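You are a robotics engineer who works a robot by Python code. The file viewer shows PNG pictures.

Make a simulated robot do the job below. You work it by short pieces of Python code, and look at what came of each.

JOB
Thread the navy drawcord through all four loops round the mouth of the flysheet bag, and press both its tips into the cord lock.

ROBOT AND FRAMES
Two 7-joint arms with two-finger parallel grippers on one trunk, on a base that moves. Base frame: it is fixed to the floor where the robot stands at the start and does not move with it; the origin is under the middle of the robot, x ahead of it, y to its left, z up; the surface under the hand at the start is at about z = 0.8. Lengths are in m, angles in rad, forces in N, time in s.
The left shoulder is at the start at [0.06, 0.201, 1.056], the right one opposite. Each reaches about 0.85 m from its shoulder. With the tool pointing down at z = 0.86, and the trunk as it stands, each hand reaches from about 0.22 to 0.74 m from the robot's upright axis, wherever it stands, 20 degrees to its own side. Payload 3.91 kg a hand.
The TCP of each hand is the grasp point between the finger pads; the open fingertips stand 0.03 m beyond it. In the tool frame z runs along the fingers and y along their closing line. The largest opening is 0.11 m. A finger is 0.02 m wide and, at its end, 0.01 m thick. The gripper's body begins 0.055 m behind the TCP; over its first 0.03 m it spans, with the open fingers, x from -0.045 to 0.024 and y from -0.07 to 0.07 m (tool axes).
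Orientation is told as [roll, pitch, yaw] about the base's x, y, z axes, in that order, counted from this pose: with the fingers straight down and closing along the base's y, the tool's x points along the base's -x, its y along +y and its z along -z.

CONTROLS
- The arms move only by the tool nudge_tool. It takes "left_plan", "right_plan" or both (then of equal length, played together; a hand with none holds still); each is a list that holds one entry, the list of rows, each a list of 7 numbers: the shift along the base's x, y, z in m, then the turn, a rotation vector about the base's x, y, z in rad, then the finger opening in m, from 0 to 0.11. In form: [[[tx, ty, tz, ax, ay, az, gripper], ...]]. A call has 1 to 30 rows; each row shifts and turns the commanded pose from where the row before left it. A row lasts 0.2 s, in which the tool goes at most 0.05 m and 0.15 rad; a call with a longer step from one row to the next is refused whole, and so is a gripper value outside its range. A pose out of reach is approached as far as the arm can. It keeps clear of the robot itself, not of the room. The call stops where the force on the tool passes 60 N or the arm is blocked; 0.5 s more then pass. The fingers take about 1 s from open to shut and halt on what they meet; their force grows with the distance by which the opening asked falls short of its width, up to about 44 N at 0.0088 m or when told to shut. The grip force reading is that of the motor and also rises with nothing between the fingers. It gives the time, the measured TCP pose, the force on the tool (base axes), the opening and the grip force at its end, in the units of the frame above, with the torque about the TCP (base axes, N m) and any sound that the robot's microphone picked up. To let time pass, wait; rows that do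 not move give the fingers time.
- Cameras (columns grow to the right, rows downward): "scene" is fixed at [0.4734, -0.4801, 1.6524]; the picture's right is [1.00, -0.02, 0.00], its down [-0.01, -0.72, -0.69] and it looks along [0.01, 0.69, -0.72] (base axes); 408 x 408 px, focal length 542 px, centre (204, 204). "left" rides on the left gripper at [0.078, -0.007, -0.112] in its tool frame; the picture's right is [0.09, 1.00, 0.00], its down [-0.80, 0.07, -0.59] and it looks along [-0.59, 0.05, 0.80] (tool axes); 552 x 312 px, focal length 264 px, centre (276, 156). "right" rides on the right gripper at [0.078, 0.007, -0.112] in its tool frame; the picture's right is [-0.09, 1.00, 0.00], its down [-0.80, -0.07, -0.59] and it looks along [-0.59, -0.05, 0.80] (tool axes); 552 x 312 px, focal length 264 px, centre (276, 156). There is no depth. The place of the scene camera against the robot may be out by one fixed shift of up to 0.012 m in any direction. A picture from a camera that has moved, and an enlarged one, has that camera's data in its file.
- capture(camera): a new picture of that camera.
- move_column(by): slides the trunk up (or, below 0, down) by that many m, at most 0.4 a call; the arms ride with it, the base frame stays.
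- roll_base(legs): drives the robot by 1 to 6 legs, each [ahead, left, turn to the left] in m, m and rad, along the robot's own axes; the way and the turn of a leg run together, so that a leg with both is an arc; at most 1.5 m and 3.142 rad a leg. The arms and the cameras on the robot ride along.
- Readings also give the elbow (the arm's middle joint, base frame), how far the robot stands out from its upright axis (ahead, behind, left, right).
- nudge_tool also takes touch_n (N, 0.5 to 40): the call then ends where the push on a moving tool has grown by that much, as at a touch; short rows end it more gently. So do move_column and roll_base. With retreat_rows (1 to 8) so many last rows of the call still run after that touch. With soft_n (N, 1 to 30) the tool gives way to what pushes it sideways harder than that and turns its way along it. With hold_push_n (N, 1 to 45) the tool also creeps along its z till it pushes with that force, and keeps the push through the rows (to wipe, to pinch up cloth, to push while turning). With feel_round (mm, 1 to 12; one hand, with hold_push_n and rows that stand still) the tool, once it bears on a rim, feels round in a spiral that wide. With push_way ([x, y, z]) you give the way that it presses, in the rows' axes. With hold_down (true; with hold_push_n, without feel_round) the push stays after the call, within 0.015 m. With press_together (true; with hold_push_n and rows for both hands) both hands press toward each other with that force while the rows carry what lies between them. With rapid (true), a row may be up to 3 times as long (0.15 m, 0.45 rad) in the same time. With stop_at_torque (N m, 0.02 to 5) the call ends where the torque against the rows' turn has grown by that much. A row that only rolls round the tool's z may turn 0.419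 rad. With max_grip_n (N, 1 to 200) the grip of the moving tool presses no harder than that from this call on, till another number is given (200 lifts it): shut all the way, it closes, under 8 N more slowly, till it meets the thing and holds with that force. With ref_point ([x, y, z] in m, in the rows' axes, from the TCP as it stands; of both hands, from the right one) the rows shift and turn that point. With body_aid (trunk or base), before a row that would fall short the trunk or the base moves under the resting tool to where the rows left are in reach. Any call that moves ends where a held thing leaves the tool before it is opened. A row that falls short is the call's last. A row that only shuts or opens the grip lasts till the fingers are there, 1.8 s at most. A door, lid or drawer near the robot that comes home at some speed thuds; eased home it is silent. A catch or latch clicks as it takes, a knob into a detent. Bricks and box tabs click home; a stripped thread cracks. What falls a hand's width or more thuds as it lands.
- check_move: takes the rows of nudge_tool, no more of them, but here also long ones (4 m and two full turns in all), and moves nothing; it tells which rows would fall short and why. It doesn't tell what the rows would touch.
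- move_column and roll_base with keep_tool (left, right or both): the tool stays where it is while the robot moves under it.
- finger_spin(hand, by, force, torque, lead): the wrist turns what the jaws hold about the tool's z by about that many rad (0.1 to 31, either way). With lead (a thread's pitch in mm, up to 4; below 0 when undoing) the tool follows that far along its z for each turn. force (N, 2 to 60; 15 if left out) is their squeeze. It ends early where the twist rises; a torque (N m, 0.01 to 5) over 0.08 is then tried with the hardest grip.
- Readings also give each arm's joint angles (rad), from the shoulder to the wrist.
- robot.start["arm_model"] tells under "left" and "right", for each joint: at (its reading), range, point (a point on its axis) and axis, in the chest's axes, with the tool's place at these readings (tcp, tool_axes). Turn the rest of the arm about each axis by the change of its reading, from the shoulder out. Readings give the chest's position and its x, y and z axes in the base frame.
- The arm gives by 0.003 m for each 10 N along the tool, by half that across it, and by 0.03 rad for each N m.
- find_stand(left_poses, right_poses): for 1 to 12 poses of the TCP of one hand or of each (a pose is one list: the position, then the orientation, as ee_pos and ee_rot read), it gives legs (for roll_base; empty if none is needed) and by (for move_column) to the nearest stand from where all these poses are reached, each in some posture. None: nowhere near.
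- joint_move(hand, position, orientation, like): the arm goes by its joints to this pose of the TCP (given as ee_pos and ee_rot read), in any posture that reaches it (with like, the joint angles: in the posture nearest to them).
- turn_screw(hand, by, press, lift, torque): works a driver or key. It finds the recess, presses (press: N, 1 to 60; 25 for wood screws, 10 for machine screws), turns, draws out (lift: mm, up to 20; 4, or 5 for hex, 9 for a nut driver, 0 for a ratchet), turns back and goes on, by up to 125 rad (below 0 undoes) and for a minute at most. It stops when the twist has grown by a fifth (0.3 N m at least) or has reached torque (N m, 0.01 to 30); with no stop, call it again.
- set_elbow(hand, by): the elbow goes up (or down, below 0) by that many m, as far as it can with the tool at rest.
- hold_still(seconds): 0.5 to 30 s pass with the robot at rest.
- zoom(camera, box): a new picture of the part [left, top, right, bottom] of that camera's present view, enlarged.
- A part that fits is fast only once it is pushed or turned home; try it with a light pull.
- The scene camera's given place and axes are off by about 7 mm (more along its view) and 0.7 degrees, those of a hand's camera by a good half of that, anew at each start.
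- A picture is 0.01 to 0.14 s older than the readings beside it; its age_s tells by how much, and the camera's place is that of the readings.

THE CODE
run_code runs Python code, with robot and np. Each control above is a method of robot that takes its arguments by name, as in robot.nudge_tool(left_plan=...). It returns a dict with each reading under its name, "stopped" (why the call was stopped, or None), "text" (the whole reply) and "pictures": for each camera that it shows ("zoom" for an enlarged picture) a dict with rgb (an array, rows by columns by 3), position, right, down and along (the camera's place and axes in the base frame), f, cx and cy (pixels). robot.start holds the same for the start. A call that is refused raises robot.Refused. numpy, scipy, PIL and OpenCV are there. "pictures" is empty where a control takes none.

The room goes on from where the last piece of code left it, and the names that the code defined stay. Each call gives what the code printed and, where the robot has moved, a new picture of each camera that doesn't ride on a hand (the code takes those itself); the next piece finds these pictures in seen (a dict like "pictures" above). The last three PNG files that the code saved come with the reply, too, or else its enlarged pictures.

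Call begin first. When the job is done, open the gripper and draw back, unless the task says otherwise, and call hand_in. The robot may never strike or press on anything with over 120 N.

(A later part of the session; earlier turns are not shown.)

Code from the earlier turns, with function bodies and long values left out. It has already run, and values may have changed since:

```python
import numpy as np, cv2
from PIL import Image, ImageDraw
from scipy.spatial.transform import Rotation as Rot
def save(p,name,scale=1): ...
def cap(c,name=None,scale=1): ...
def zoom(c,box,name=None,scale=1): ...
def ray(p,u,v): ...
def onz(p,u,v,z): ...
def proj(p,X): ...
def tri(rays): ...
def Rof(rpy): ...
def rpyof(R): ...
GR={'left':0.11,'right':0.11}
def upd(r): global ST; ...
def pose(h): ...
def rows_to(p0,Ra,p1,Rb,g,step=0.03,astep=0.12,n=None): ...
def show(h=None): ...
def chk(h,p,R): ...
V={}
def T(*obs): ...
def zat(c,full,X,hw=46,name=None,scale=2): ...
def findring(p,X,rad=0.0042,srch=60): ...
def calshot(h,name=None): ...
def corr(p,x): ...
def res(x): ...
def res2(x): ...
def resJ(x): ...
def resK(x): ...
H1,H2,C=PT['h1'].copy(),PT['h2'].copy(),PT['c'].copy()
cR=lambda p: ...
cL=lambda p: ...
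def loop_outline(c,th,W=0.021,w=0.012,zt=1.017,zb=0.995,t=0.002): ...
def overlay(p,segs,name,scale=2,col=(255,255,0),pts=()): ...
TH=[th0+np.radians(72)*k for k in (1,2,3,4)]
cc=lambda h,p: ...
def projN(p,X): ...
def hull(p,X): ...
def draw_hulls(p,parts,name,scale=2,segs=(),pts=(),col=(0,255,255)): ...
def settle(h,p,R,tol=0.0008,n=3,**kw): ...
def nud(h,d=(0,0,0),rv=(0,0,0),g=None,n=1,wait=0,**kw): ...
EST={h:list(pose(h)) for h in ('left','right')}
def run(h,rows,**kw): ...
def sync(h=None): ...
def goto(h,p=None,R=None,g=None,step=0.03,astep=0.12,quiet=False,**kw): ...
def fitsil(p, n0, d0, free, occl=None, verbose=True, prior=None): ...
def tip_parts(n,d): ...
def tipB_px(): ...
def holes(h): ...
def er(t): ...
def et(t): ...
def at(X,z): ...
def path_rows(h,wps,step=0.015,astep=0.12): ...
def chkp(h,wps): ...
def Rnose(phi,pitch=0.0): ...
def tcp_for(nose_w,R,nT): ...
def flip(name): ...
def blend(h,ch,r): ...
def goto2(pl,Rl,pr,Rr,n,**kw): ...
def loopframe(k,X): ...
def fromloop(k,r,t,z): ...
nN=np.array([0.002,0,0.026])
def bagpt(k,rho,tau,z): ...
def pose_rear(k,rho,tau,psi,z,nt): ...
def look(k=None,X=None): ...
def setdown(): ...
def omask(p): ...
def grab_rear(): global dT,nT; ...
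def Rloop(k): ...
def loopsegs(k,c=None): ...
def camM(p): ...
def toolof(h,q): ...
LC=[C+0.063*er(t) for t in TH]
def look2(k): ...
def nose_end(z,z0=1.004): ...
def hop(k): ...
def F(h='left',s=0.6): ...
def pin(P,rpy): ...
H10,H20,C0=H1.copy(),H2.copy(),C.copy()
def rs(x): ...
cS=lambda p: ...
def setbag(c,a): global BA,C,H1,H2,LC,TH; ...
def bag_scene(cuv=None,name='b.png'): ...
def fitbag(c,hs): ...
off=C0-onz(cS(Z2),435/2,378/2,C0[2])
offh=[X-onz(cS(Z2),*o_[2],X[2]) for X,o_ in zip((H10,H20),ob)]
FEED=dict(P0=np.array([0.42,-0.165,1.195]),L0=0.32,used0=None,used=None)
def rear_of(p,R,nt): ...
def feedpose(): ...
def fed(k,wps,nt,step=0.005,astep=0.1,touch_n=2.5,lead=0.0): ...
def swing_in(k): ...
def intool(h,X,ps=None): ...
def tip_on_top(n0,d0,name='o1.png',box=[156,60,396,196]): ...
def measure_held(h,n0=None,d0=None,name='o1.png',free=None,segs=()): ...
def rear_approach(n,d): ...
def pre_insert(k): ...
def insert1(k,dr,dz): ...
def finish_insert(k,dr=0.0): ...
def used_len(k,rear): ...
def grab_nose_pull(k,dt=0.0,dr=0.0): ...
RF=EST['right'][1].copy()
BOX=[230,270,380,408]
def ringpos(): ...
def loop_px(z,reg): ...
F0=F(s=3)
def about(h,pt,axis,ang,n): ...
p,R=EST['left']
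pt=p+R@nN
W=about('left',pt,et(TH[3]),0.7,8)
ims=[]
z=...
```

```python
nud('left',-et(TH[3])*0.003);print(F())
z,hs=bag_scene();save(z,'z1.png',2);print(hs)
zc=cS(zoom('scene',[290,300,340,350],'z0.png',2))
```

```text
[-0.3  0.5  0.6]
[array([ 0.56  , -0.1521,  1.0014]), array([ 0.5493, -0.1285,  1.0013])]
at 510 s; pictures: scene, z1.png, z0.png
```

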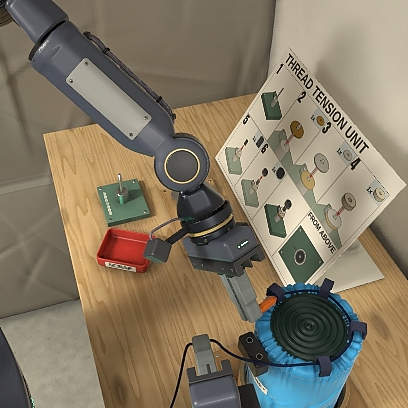

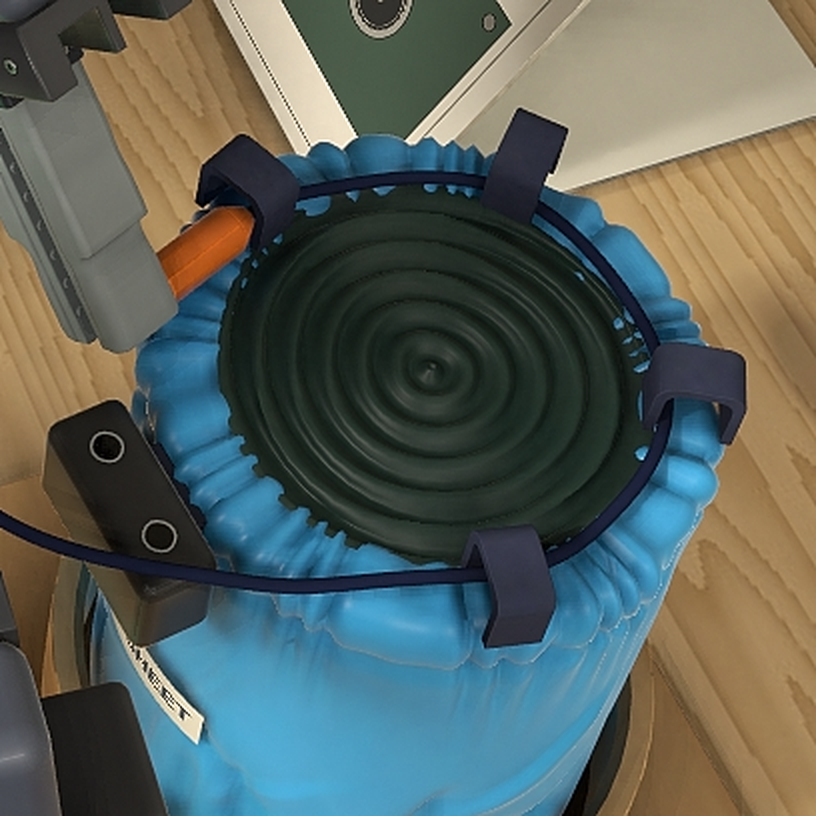

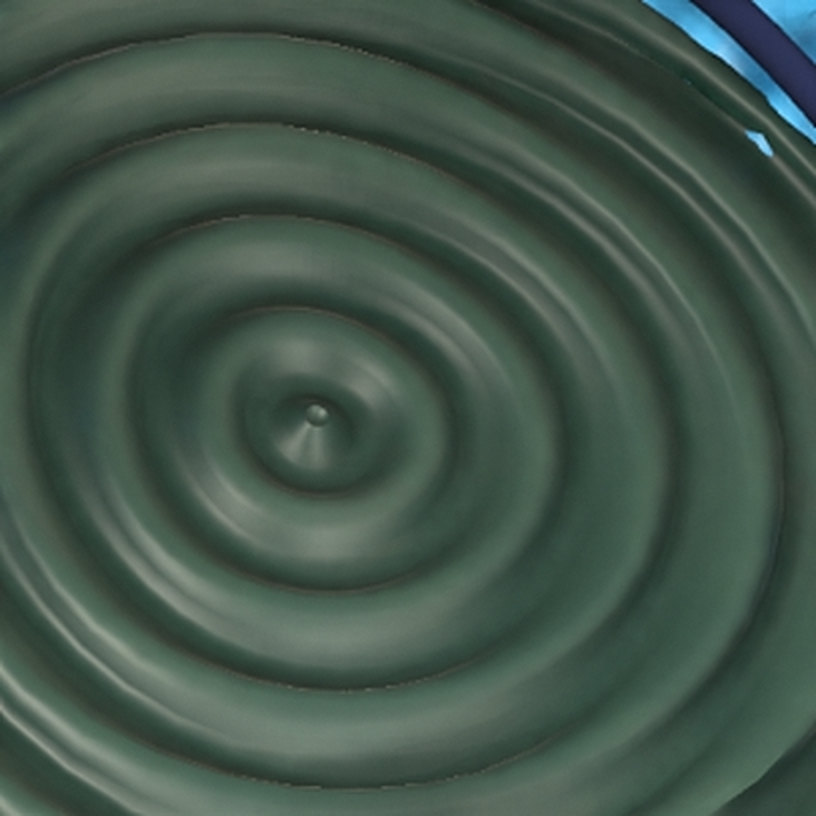

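```python
def bag_update(cuv):
    z,hs=bag_scene();fitbag(onz(z,cuv[0]/2,cuv[1]/2,C0[2])+off,[h+o_ for h,o_ in zip(hs,offh)]);return z
z=bag_update((431,371))
rear=rear_of(*EST['left'],nN);print('rear',loopframe(3,rear),'nose',loopframe(3,EST['left'][0]+EST['left'][1]@nN))
p,R=EST['left']
draw_hulls(z,tip_parts(p+R@nN,R[:,0]),'o1.png',segs=sum([loopsegs(k) for k in range(4)],[]),scale=3);
```

```text
bag shift mm [-0.4  2.1  0. ] turn deg 6.06
rear [-0.0056  0.0071  1.008 ] nose [-0.0035  0.052   1.008 ]
at 510 s; pictures: o1.png
```

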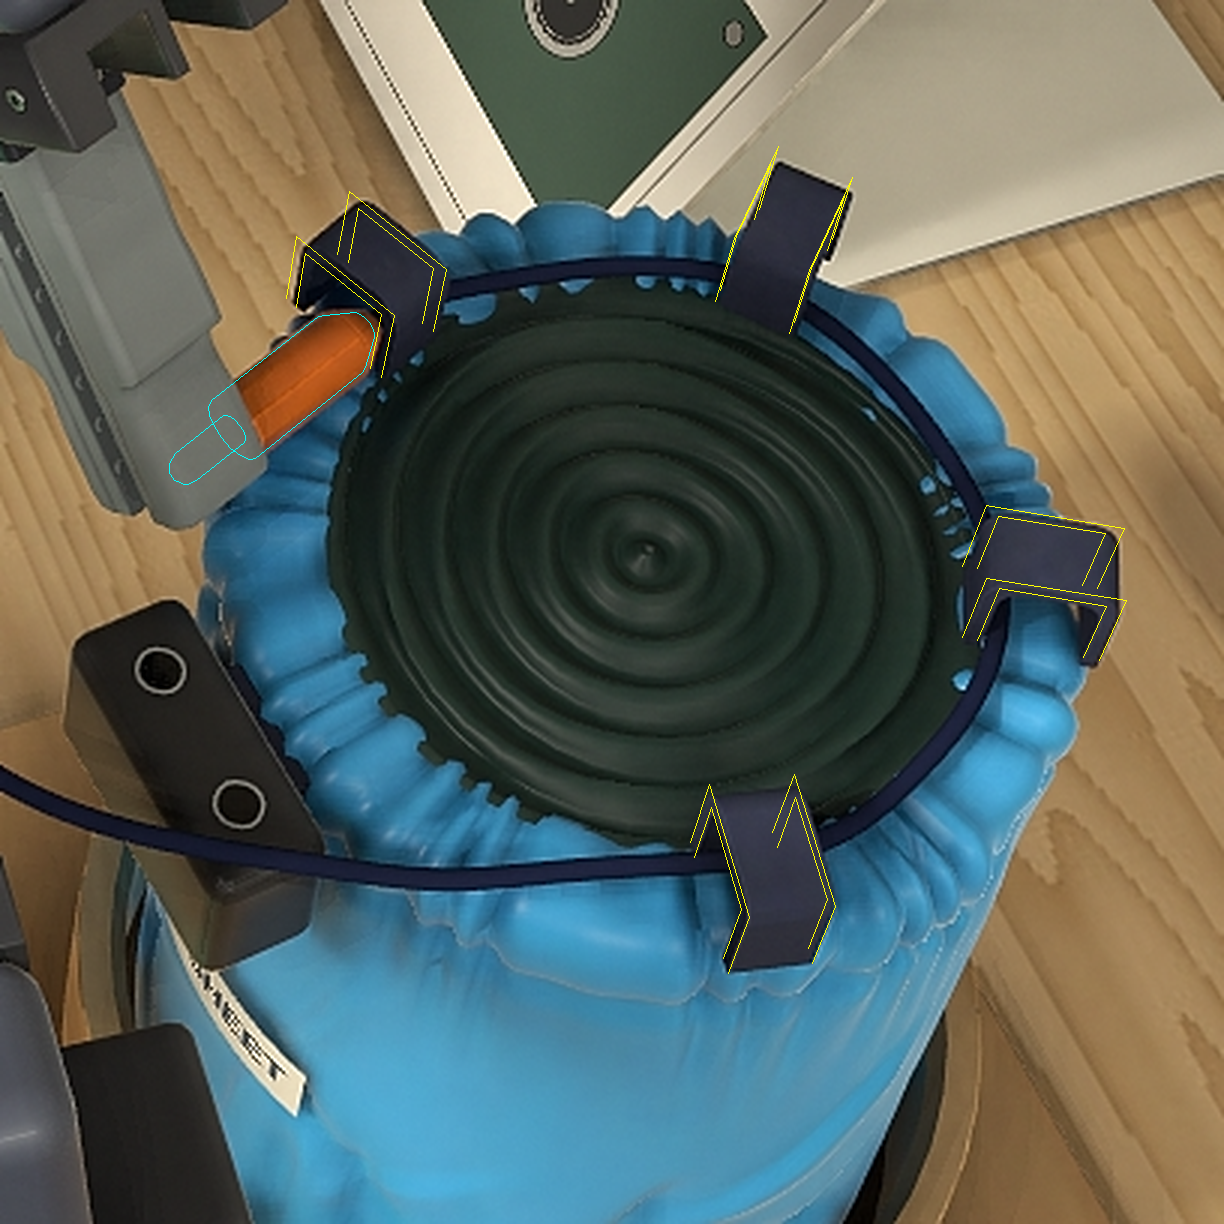

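```python
p,R=EST['left'];Q=Rot.from_rotvec([0,0,np.radians(-26)]).as_matrix();Rn=Q@R
rear_t=fromloop(3,0.0,0.0065,1.0065);pn=rear_t-Rn@(nN-[0.045,0,0])
W=[(p+(rear_t-rear),R),(pn,Rn)];print(chkp('left',W))
run('left',path_rows('left',W,step=0.002,astep=0.04),touch_n=2.5);show('left')
E=fromloop(0,0,-0.007,1.003);P=EST['right'][0]+RF[:,2]*0.028;ch=np.linalg.norm(P-E);print(P,ch,np.degrees(np.arctan2(*(E-P)[[1,0]])),np.degrees(TH[0])+90)
a=TH[0]+np.pi/2+np.radians(20);el=np.radians(24)
Pn=E+(ch+0.004)*np.array([-np.cos(a)*np.cos(el),-np.sin(a)*np.cos(el),np.sin(el)]);print(Pn)
W=[pin(Pn,[1.2,-0.1,0.45])];print(chkp('right',W))
run('right',path_rows('right',W,step=0.004,astep=0.04),touch_n=2.5);show('right')
z,hs=bag_scene();save(z,'z1.png',2);print(hs)
```

```text
every row is in reach
left pos [ 0.5386 -0.0574  1.0255] rot [-0.702  0.     0.251] F [0.7, 0.9, -0.6] gap 0.0046 gf 14.2 q [0.585, 0.784, 0.792, 1.695, -0.227, 0.873, 0.141] elb [0.2347, 0.1623, 1.3153]
[ 0.4832 -0.1567  1.0439] 0.1551020249940962 -4.465191905286394 6.863992895554233
[ 0.5027 -0.234   1.0677]
every row is in reach
right pos [ 0.5137 -0.2585  1.0788] rot [ 1.203 -0.099  0.451] F [-0.6, 0.5, -0.2] gap 0.0027 gf 13.4 q [0.723, 0.667, 0.73, 1.967, 0.527, 0.911, -0.641] elb [0.4481, -0.6401, 1.3377]
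[array([ 0.56  , -0.1521,  1.0014]), array([ 0.5493, -0.1285,  1.0013])]
at 518 s; pictures: scene, z1.png
```

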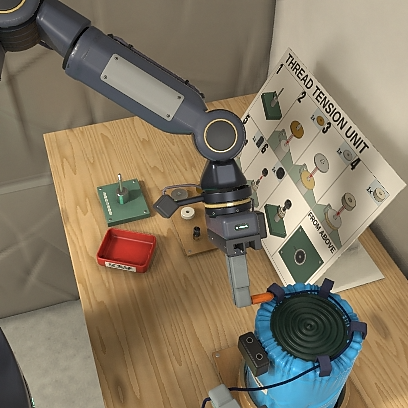

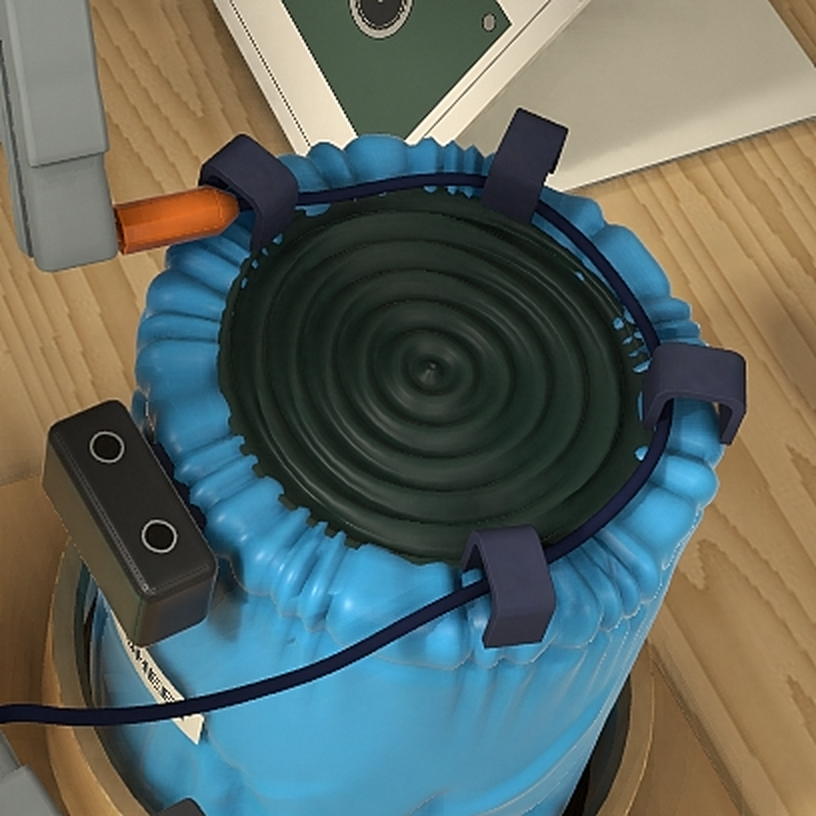

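```python
RF=EST['right'][1].copy()
aP=TH[3]+np.pi/2-np.radians(30);uP=er(aP)
def pullfeed(ds,n=3,touch=2.5,fs=1.0):
    E=fromloop(0,0,-0.007,1.003);P=EST['right'][0]+EST['right'][1][:,2]*0.028;uf=(E-P)/np.linalg.norm(E-P)
    a=rows_to(*EST['left'],EST['left'][0]+uP*ds,EST['left'][1],GR['left'],n=n);b=rows_to(*EST['right'],EST['right'][0]+uf*ds*fs,EST['right'][1],GR['right'],n=n)
    r=upd(robot.nudge_tool(left_plan=[a],right_plan=[b],touch_n=touch));blend('left',a,r);blend('right',b,r)
    return r,np.linalg.norm(E-P)-ds*fs
for i in range(8):
    r,ch=pullfeed(0.002,fs=0.9)
    f1=np.array(r['left_wrist_force']);f2=F(s=0.5);hs,z=ringpos()
    print(i,'F',round(-f1@uP,1),round(-f2@uP,1),'H2',(hs[1]*1000).round(1)[:2],'chord',round(ch,3),r['stopped'])
    if r['stopped'] or -f2@uP>2.0: break
save(z,'z1.png',2)
```

```text
0 F 3.8 2.5 H2 [ 549.1 -128.7] chord 0.157 None
at 522 s; pictures: scene, z1.png
```

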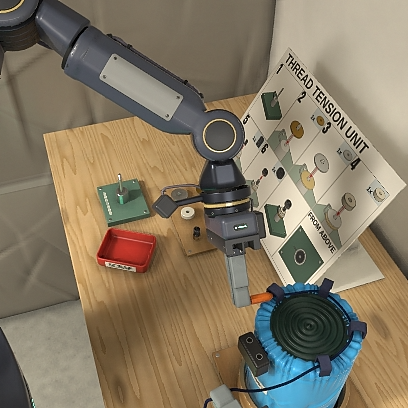

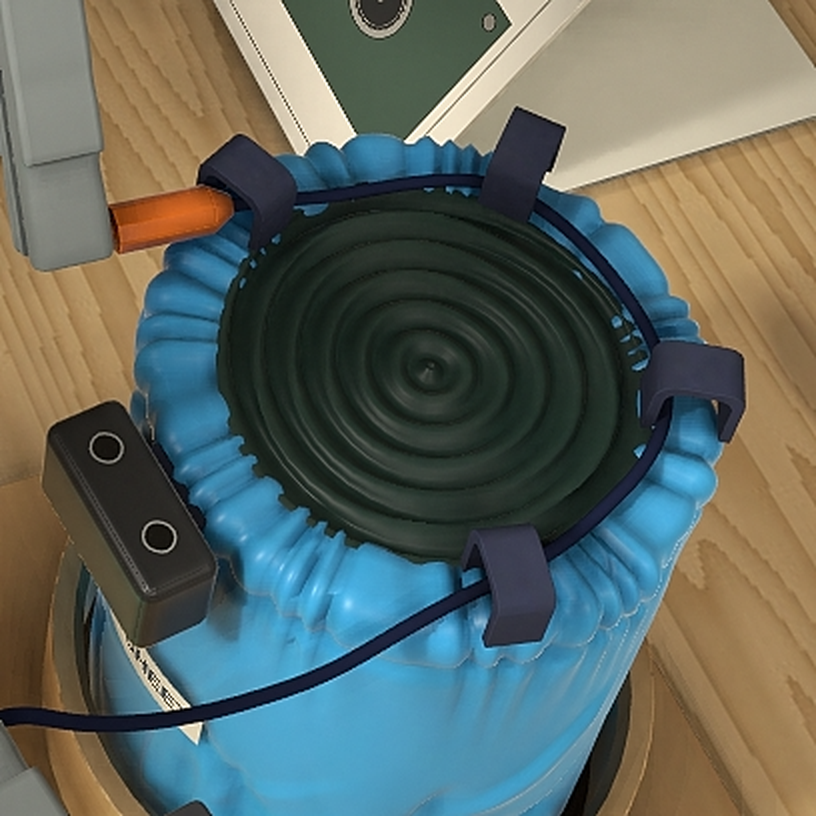

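```python
zs=zoom('scene',[306,280,346,320],'z0.png',2.5)
f=cL(cap('left','l.png',2))
g=cR(cap('right','r.png',2))
print(proj(f,at(LC[2],1.005)),proj(g,at(LC[2],1.005)),proj(g,at(LC[1],1.005)))
```

```text
[253.3711 250.4849] [256.013  217.6624] [230.3019 263.1236]
at 526 s; pictures: z0.png, l.png, r.png
```

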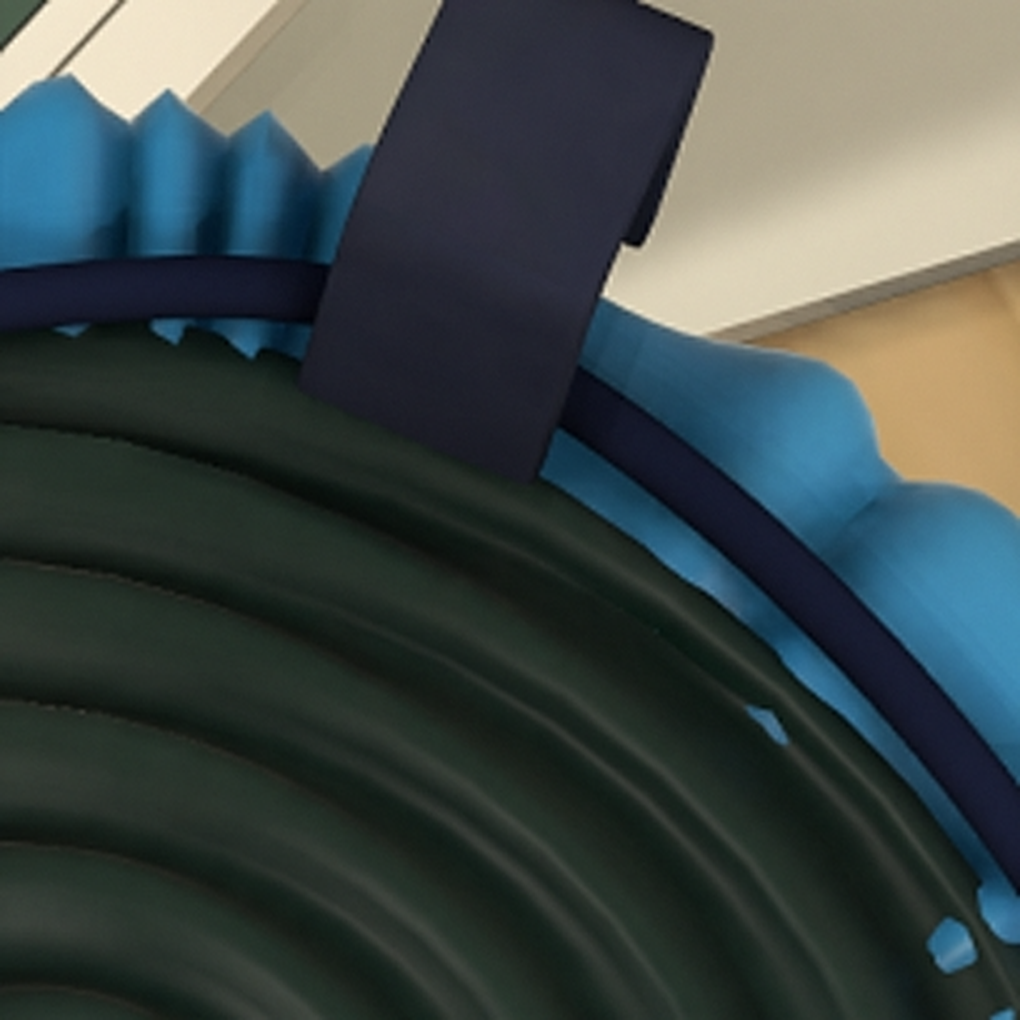

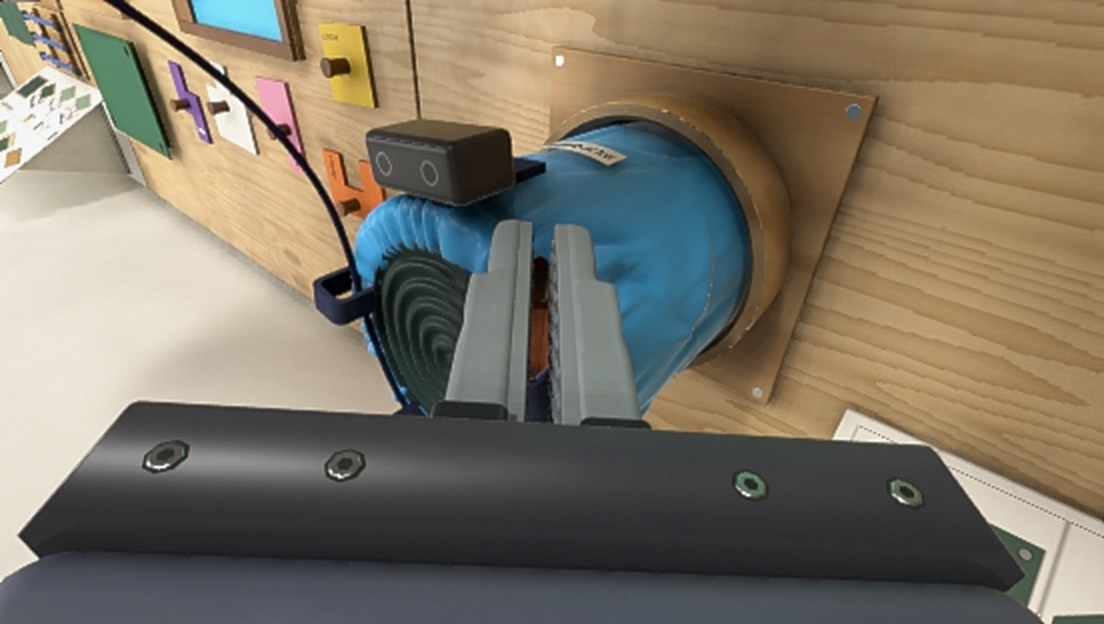

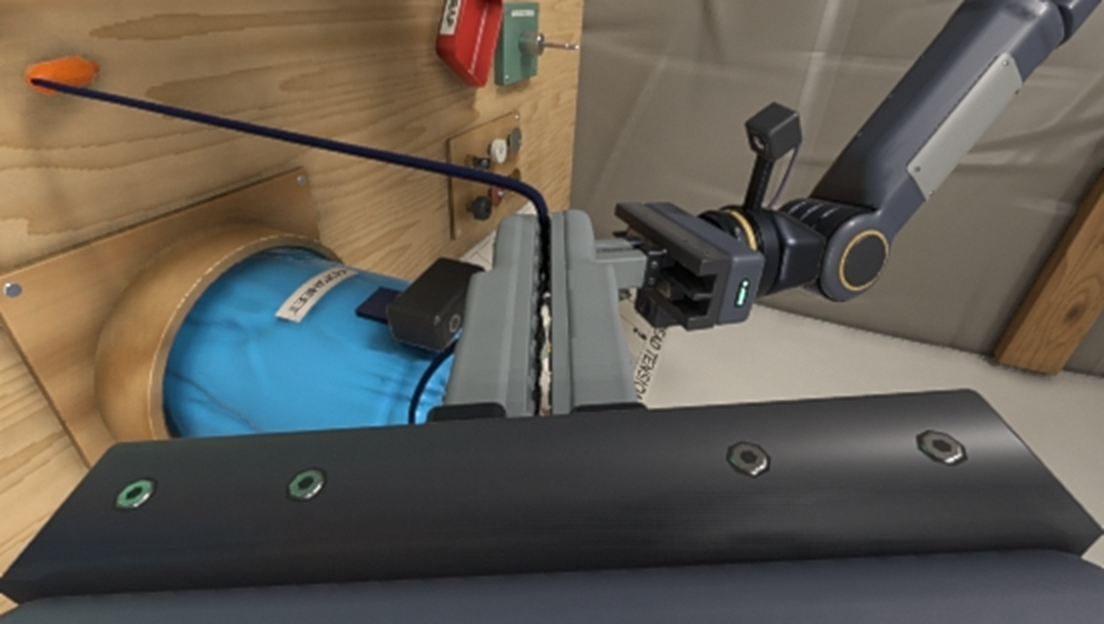

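```python
nud('left',-uP*0.002)
p,R=EST['left'];Rn=Rot.from_rotvec([0,0,TH[3]+np.pi/2-np.arctan2(R[1,0],R[0,0])-2*np.pi*0]).as_matrix()@R
print(np.degrees(np.arctan2(Rn[1,0],Rn[0,0])),np.degrees(TH[3])+90-360)
W=[(fromloop(3,-0.001,0.006,1.006)-Rn@(nN-[0.045,0,0]),Rn),(fromloop(3,-0.001,-0.009,1.0055)-Rn@(nN-[0.045,0,0]),Rn)]
run('left',path_rows('left',W,step=0.002,astep=0.05),touch_n=2.5);show('left')
ims=[zoom('scene',[240,272,370,402])['rgb']]
E=fromloop(0,0,-0.007,1.003)
for i in range(7):
    P=EST['right'][0]+EST['right'][1][:,2]*0.028;uf=(E-P)/np.linalg.norm(E-P)
    r=nud('right',-uf*0.003,n=3,touch_n=2);f=F('right',0.5);print(i,round(np.linalg.norm(E-P)+0.003,3),round(f@uf,1))
    if i in (2,4,6): ims.append(zoom('scene',[240,272,370,402])['rgb'])
    if r['stopped'] or f@uf>1.6: break
ims.append(zoom('scene',[240,272,370,402])['rgb'])
while len(ims)<4: ims.append(ims[-1]*0)
Image.fromarray(np.vstack([np.hstack(ims[:2]),np.hstack(ims[2:4])])).resize((1400,1400),Image.LANCZOS).save('z0.png')
```

```text
-137.13600710444584 -137.13600710444578
STOPPED stopped in row 20 (left hand): the force on the tool changed by as much as was asked; the commanded pose now lies on the row's line, as far along as the tool got
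left pos [ 0.5496 -0.0733  1.026 ] rot [-0.7    0.004  0.743] F [0.9, 0.5, -0.1] gap 0.0046 gf 13.8 q [0.449, 0.621, 0.618, 1.927, -0.152, 0.391, 0.541] elb [0.2235, 0.1257, 1.3635]
0 0.16 0.2
1 0.163 -0.7
2 0.167 0.1
3 0.17 -0.2
4 0.172 0.8
5 0.176 -0.2
6 0.178 0.1
at 543 s; pictures: scene, z0.png
```

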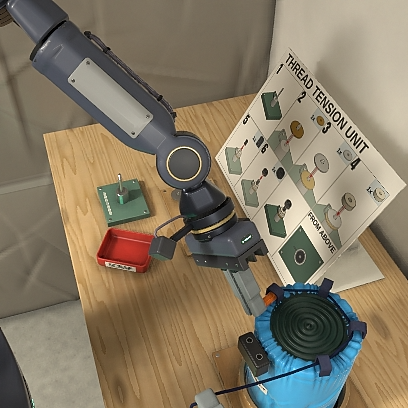

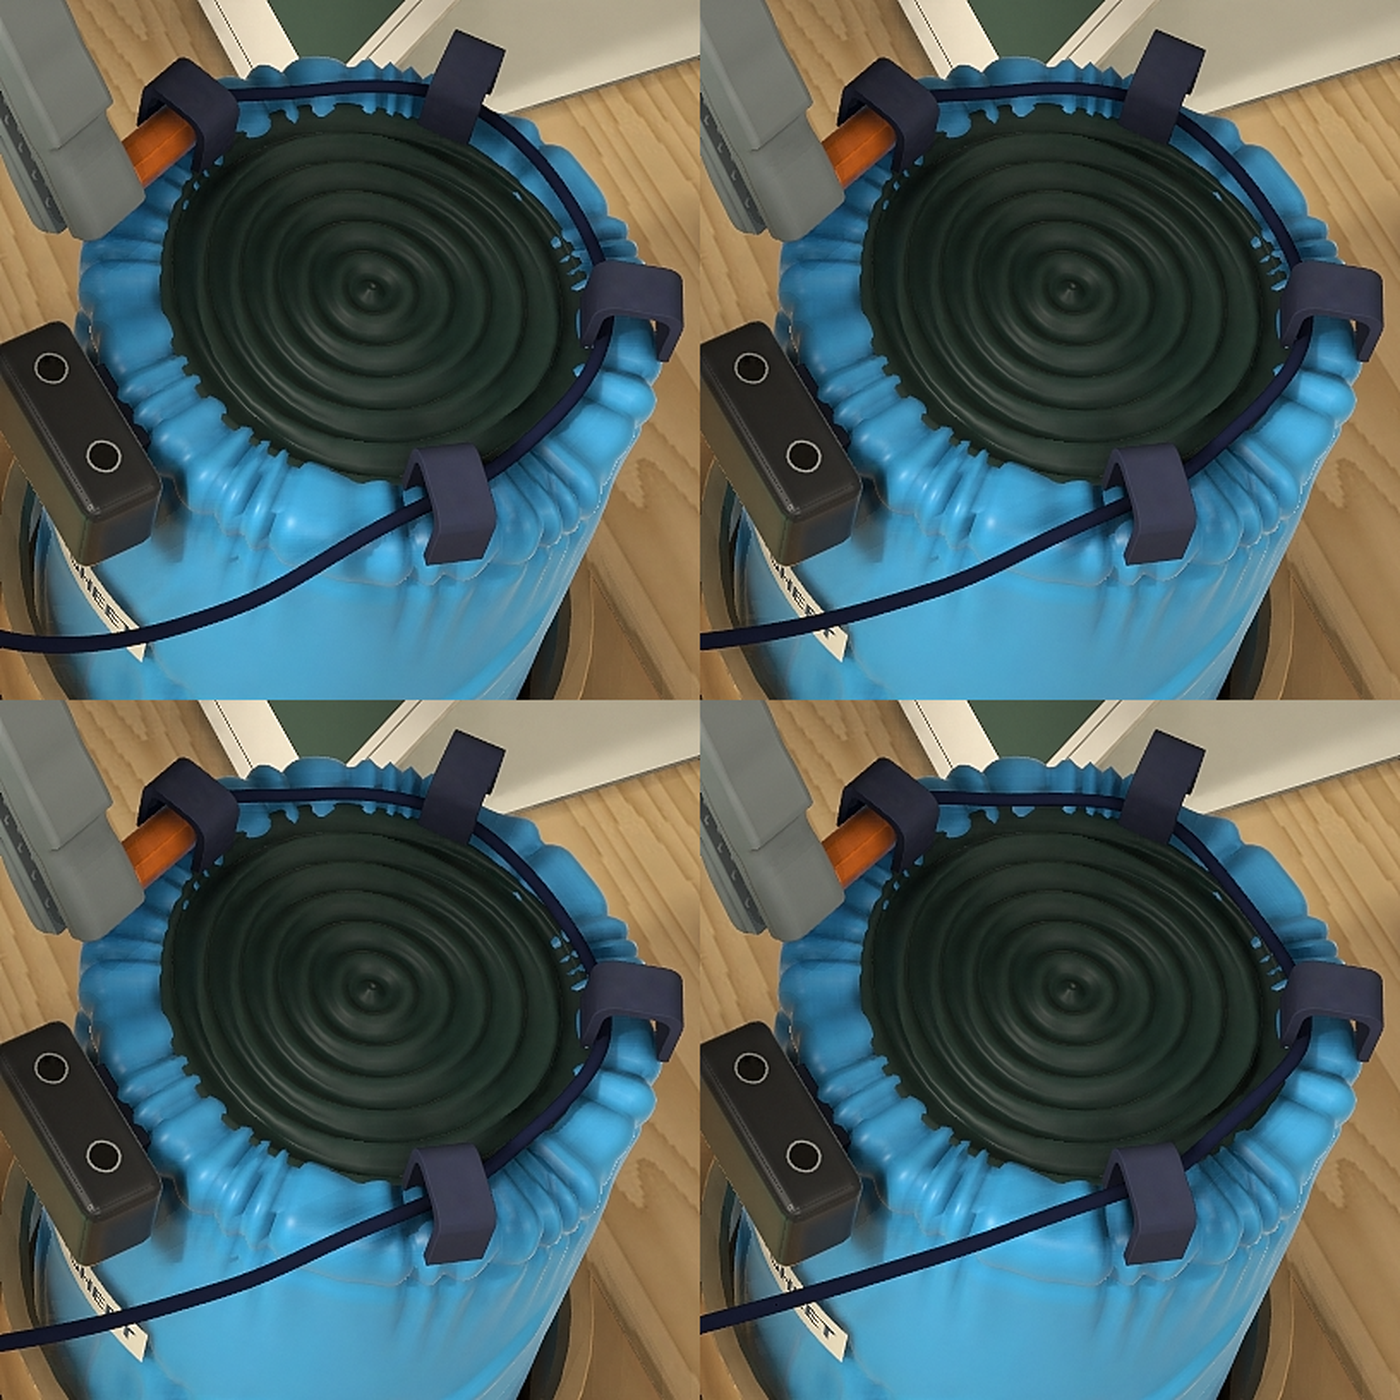

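```python
def pull_path(wps,step=0.003,fs=1.0,touch=2.2,astep=0.06):
    a=path_rows('left',wps,step,astep)[:30];E=fromloop(0,0,-0.007,1.003);P=EST['right'][0]+EST['right'][1][:,2]*0.028;uf=(E-P)/np.linalg.norm(E-P)
    p,R=EST['left'];u0=used_len(3,rear_of(p,R,nN));b=[]
    for w in a:
        p=p+np.array(w[:3]);R=Rot.from_rotvec(w[3:6]).as_matrix()@R;u1=used_len(3,rear_of(p,R,nN))
        b.append([*map(float,uf*(u1-u0)*fs),0,0,0,0.0]);u0=u1
    r=upd(robot.nudge_tool(left_plan=[a],right_plan=[b],touch_n=touch));blend('left',a,r);blend('right',b,r)
    P=EST['right'][0]+EST['right'][1][:,2]*0.028
    print('stopped:',r['stopped'],'F',r['left_wrist_force'],'rear',loopframe(3,rear_of(*EST['left'],nN)),'chord',np.linalg.norm(E-P).round(3));return r
def used_len(k,rear):
    lf=loopframe(k,rear)
    return k*0.0685+np.hypot(lf[0]+0.0068,lf[1]+0.00675) if lf[1]>-0.006 and lf[0]>-0.0068 else (k*0.0685+lf[1]+0.00675+0.005 if lf[1]<=-0.006 else k*0.0685+0.0135+np.linalg.norm(np.array(rear)-bagpt(k,0.0565,0.00675,1.003)))
nud('right',(fromloop(0,0,-0.007,1.003)-EST['right'][0]-EST['right'][1][:,2]*0.028)*0.003/0.178)
p,R=EST['left'];print(loopframe(3,rear_of(p,R,nN)))
Rd=Rot.from_rotvec([0,0,np.radians(-26)]).as_matrix()@R
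off_n=nN-[0.045,0,0]
W=[(fromloop(3,0,0.006,1.006)-R@off_n,R),(fromloop(3,0.002,0.014,1.006)-R@off_n,R),(fromloop(3,0.010,0.032,1.006)-R@off_n,R)]
r=pull_path(W)
hs,z=ringpos();save(z,'z1.png',2);print(hs)
```

```text
[-0.0009 -0.0041  1.0059]
  (estimate reset left [34.  16.4  0. ] )
  (estimate reset right [-29.1 -14.3  15. ] )
stopped: stopped in row 2 (left hand): the force on the tool changed by as much as was asked; the commanded pose now lies on the row's line, as far along as the tool got F [-0.8, 0.5, 1.6] rear [-0.0011 -0.0041  1.006 ] chord 0.176
[[ 0.56   -0.1523  1.0014]
 [ 0.5491 -0.1288  1.0013]]
at 545 s; pictures: scene, z1.png
```

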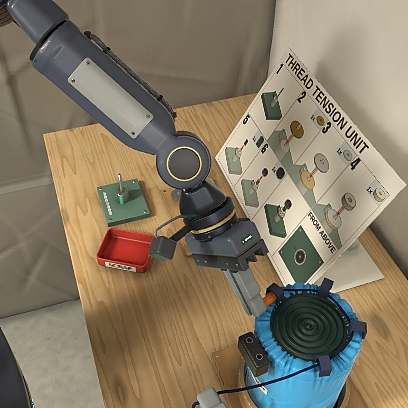

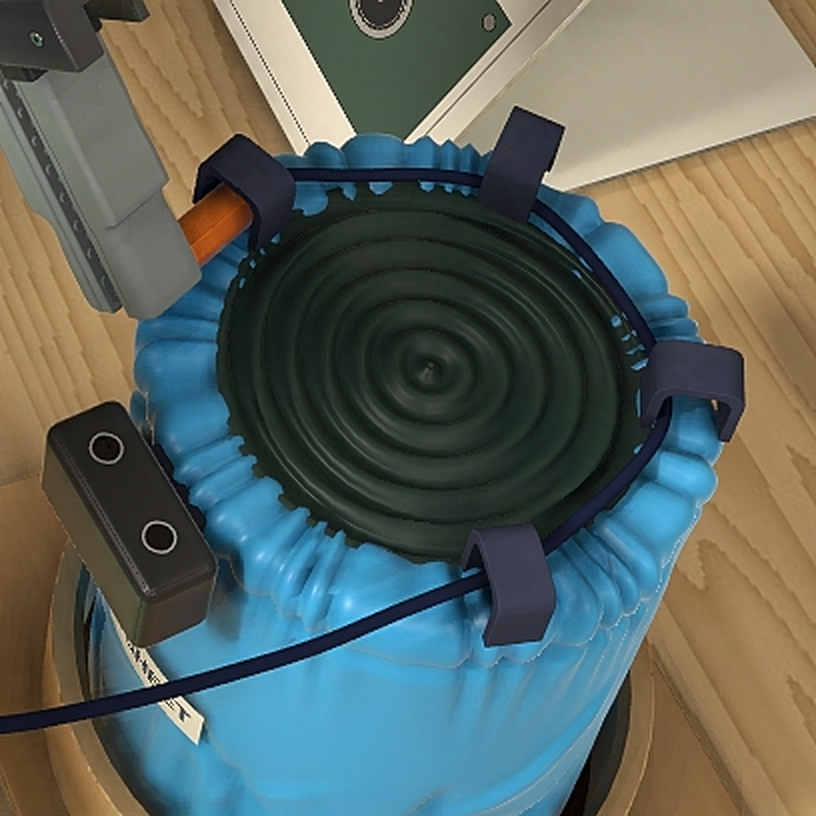

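```python
p,R=EST['left'];W=about('left',p+R@nN,R[:,0],-0.4,5);print(W[-1][1][:,2])
run('left',path_rows('left',W,step=0.006,astep=0.09));show('left');print(F())
p,R=EST['left']
W=[(fromloop(3,0,0.006,1.0065)-R@off_n,R),(fromloop(3,0.002,0.014,1.0065)-R@off_n,R),(fromloop(3,0.010,0.032,1.0065)-R@off_n,R)]
r=pull_path(W,touch=2.5)
hs,z=ringpos();save(z,'z1.png',2);print(hs)
```

```text
[ 0.1971 -0.2202 -0.9553]
left pos [ 0.5561 -0.08    1.0291] rot [-0.3   -0.008  0.744] F [0.8, 0.4, 0.8] gap 0.0046 gf 13.8 q [-0.044, 0.604, 0.251, 1.751, -0.379, 0.726, 0.93] elb [0.2618, 0.0472, 1.3962]
[0.8 0.2 0.4]
stopped: None F [0.1, -0.2, 0.3] rear [0.01   0.0321 1.0071] chord 0.139
[[ 0.56   -0.1523  1.0014]
 [ 0.5491 -0.1288  1.0013]]
at 550 s; pictures: scene, z1.png
```

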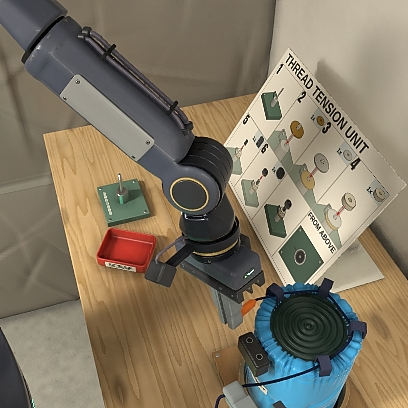

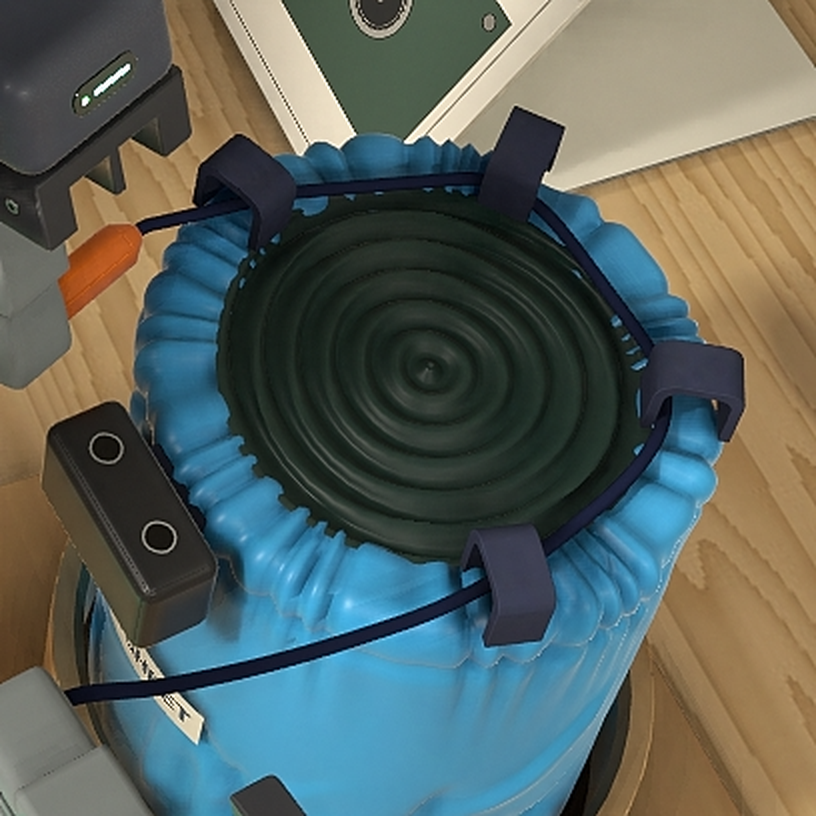

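```python
p,R=EST['left'];Rd=Rot.from_rotvec([0,0,np.radians(-20)]).as_matrix()@R
W=[(fromloop(3,0.028,0.072,1.009)-Rd@off_n,Rd)];print(chkp('left',W))
r=pull_path(W,touch=2.5,fs=0.98)
hs,z=ringpos();save(z,'z1.png',2);print(hs);show()
```

```text
every row is in reach
stopped: None F [0.1, -0.4, -0.5] rear [0.0285 0.0725 1.0094] chord 0.096
[[ 0.56   -0.1523  1.0014]
 [ 0.5491 -0.1288  1.0013]]
left pos [ 0.4728 -0.0968  1.0347] rot [-0.296 -0.002  0.398] F [0.1, -0.4, -0.5] gap 0.0046 gf 13.9 q [0.066, 0.461, 0.375, 1.986, -0.339, 0.738, 0.609] elb [0.2144, 0.0592, 1.4166]
right pos [ 0.5645 -0.2315  1.051 ] rot [ 1.203 -0.099  0.451] F [-0.2, -0.6, -0.4] gap 0.0027 gf 13.0 q [0.602, 0.827, 0.656, 1.756, 0.464, 0.93, -0.592] elb [0.4865, -0.6169, 1.3024]
at 554 s; pictures: scene, z1.png
```

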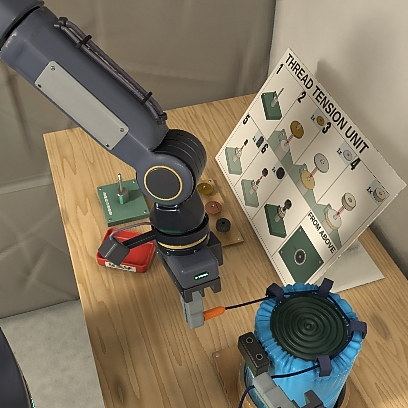

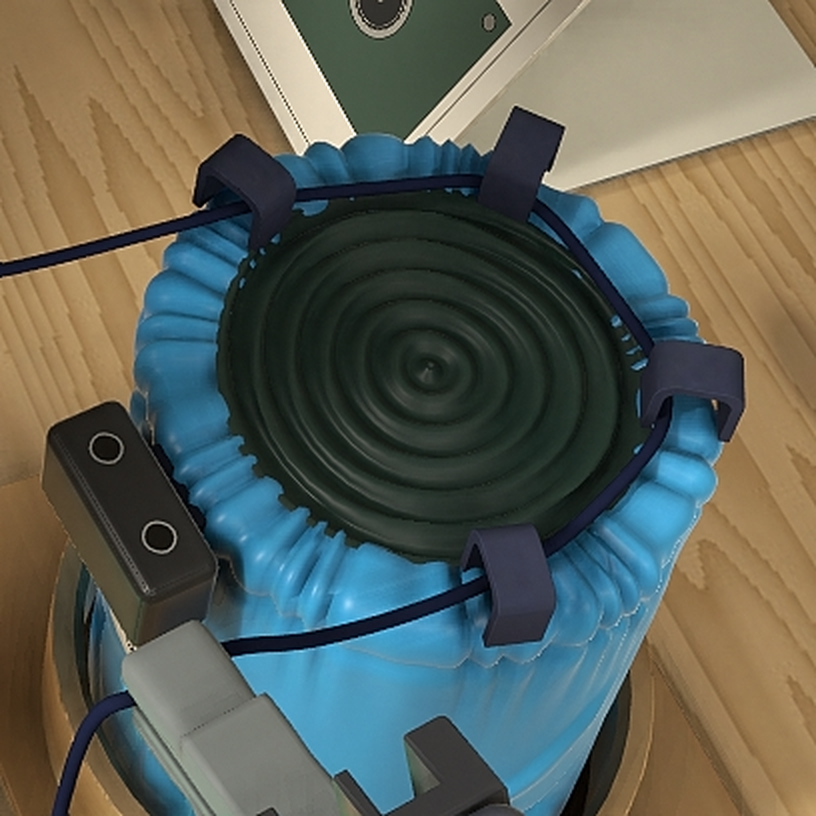

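```python
W=[(fromloop(3,0.049,0.118,1.012)-Rd@off_n,Rd)];print(chkp('left',W))
r=pull_path(W,touch=2.5,fs=0.97)
hs,z=ringpos();save(z,'z1.png',2);print(hs);show()
g=cR(cap('right','r.png',2))
```

```text
every row is in reach
stopped: None F [0.5, 0.0, -0.2] rear [0.0495 0.1181 1.0119] chord 0.048
[[ 0.56   -0.1523  1.0014]
 [ 0.5491 -0.1288  1.0013]]
left pos [ 0.4255 -0.1119  1.0367] rot [-0.303  0.001  0.398] F [0.5, 0.0, -0.2] gap 0.0046 gf 13.9 q [0.063, 0.349, 0.396, 2.152, -0.3, 0.677, 0.632] elb [0.184, 0.051, 1.4337]
right pos [ 0.6047 -0.2126  1.0324] rot [ 1.203 -0.099  0.451] F [-0.7, -0.1, -0.1] gap 0.0027 gf 12.9 q [0.525, 0.946, 0.611, 1.58, 0.424, 0.97, -0.56] elb [0.5168, -0.5959, 1.2729]
at 559 s; pictures: scene, z1.png, r.png
```

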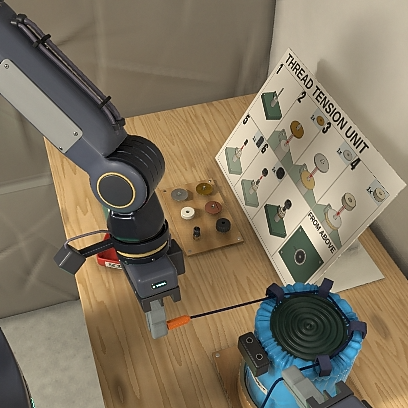

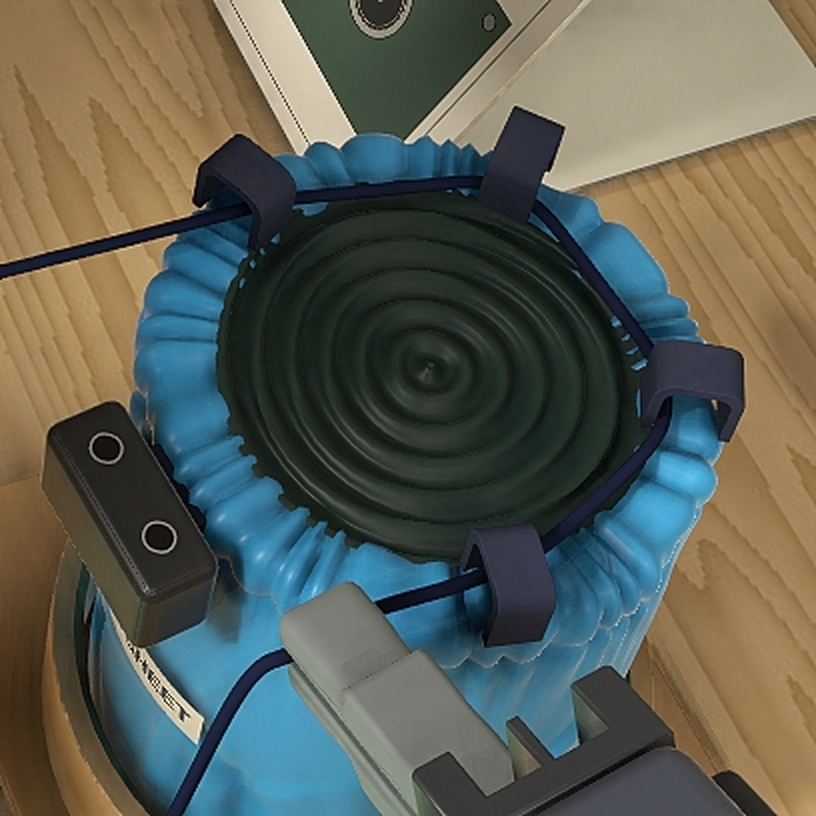

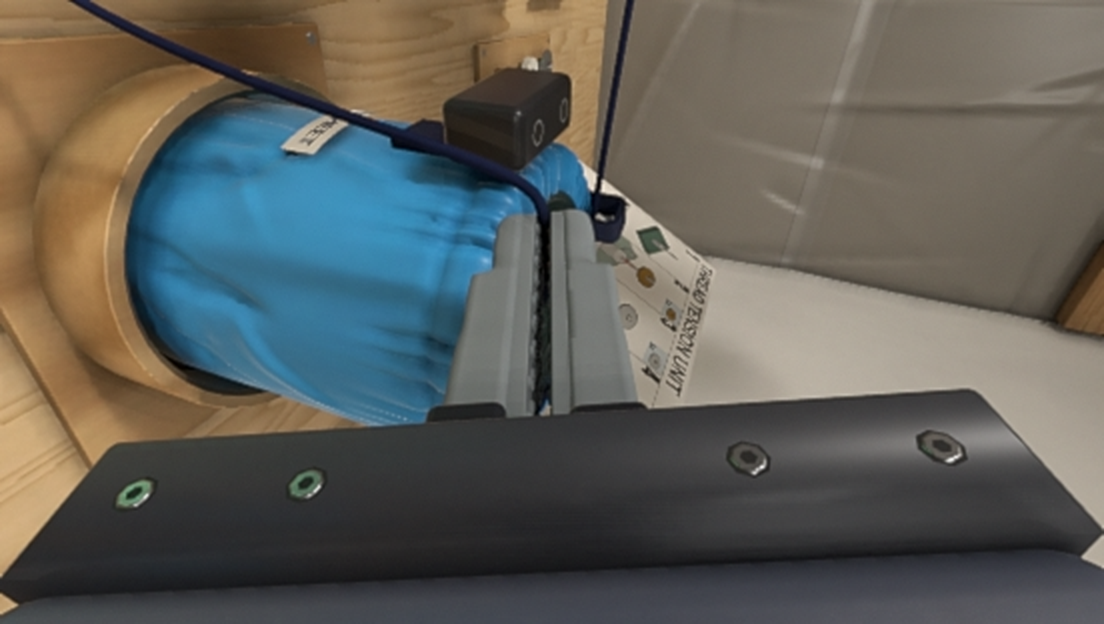

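```python
nud('right',(-0.004,-0.006,-0.008),n=2)
nud('right',g=0.016,wait=3)
zt=EST['right'][1][:,2]
nud('right',-zt*0.05+np.array([0,0,-0.02]),n=8,touch_n=3)
W=[([0.60,-0.34,1.04],[0.9,-0.1,0.6]),([0.55,-0.33,1.0],[0.0,0,1.2])];print(chkp('right',W))
GR['right']=0.06
run('right',path_rows('right',W,step=0.02));show('right')
V['t3']=cR(cap('right','r.png',2))
hs,z=ringpos();save(z,'z1.png',2);print(hs)
```

```text
every row is in reach
right pos [ 0.5506 -0.3283  0.9989] rot [ 0.003 -0.002  1.199] F [0.1, -0.6, 0.1] gap 0.0594 gf 0.1 q [0.016, 0.517, 0.253, 1.977, -0.639, 0.848, -0.208] elb [0.4199, -0.5251, 1.4114]
[[ 0.5598 -0.1522  1.0014]
 [ 0.549  -0.1287  1.0013]]
at 568 s; pictures: scene, r.png, z1.png
```

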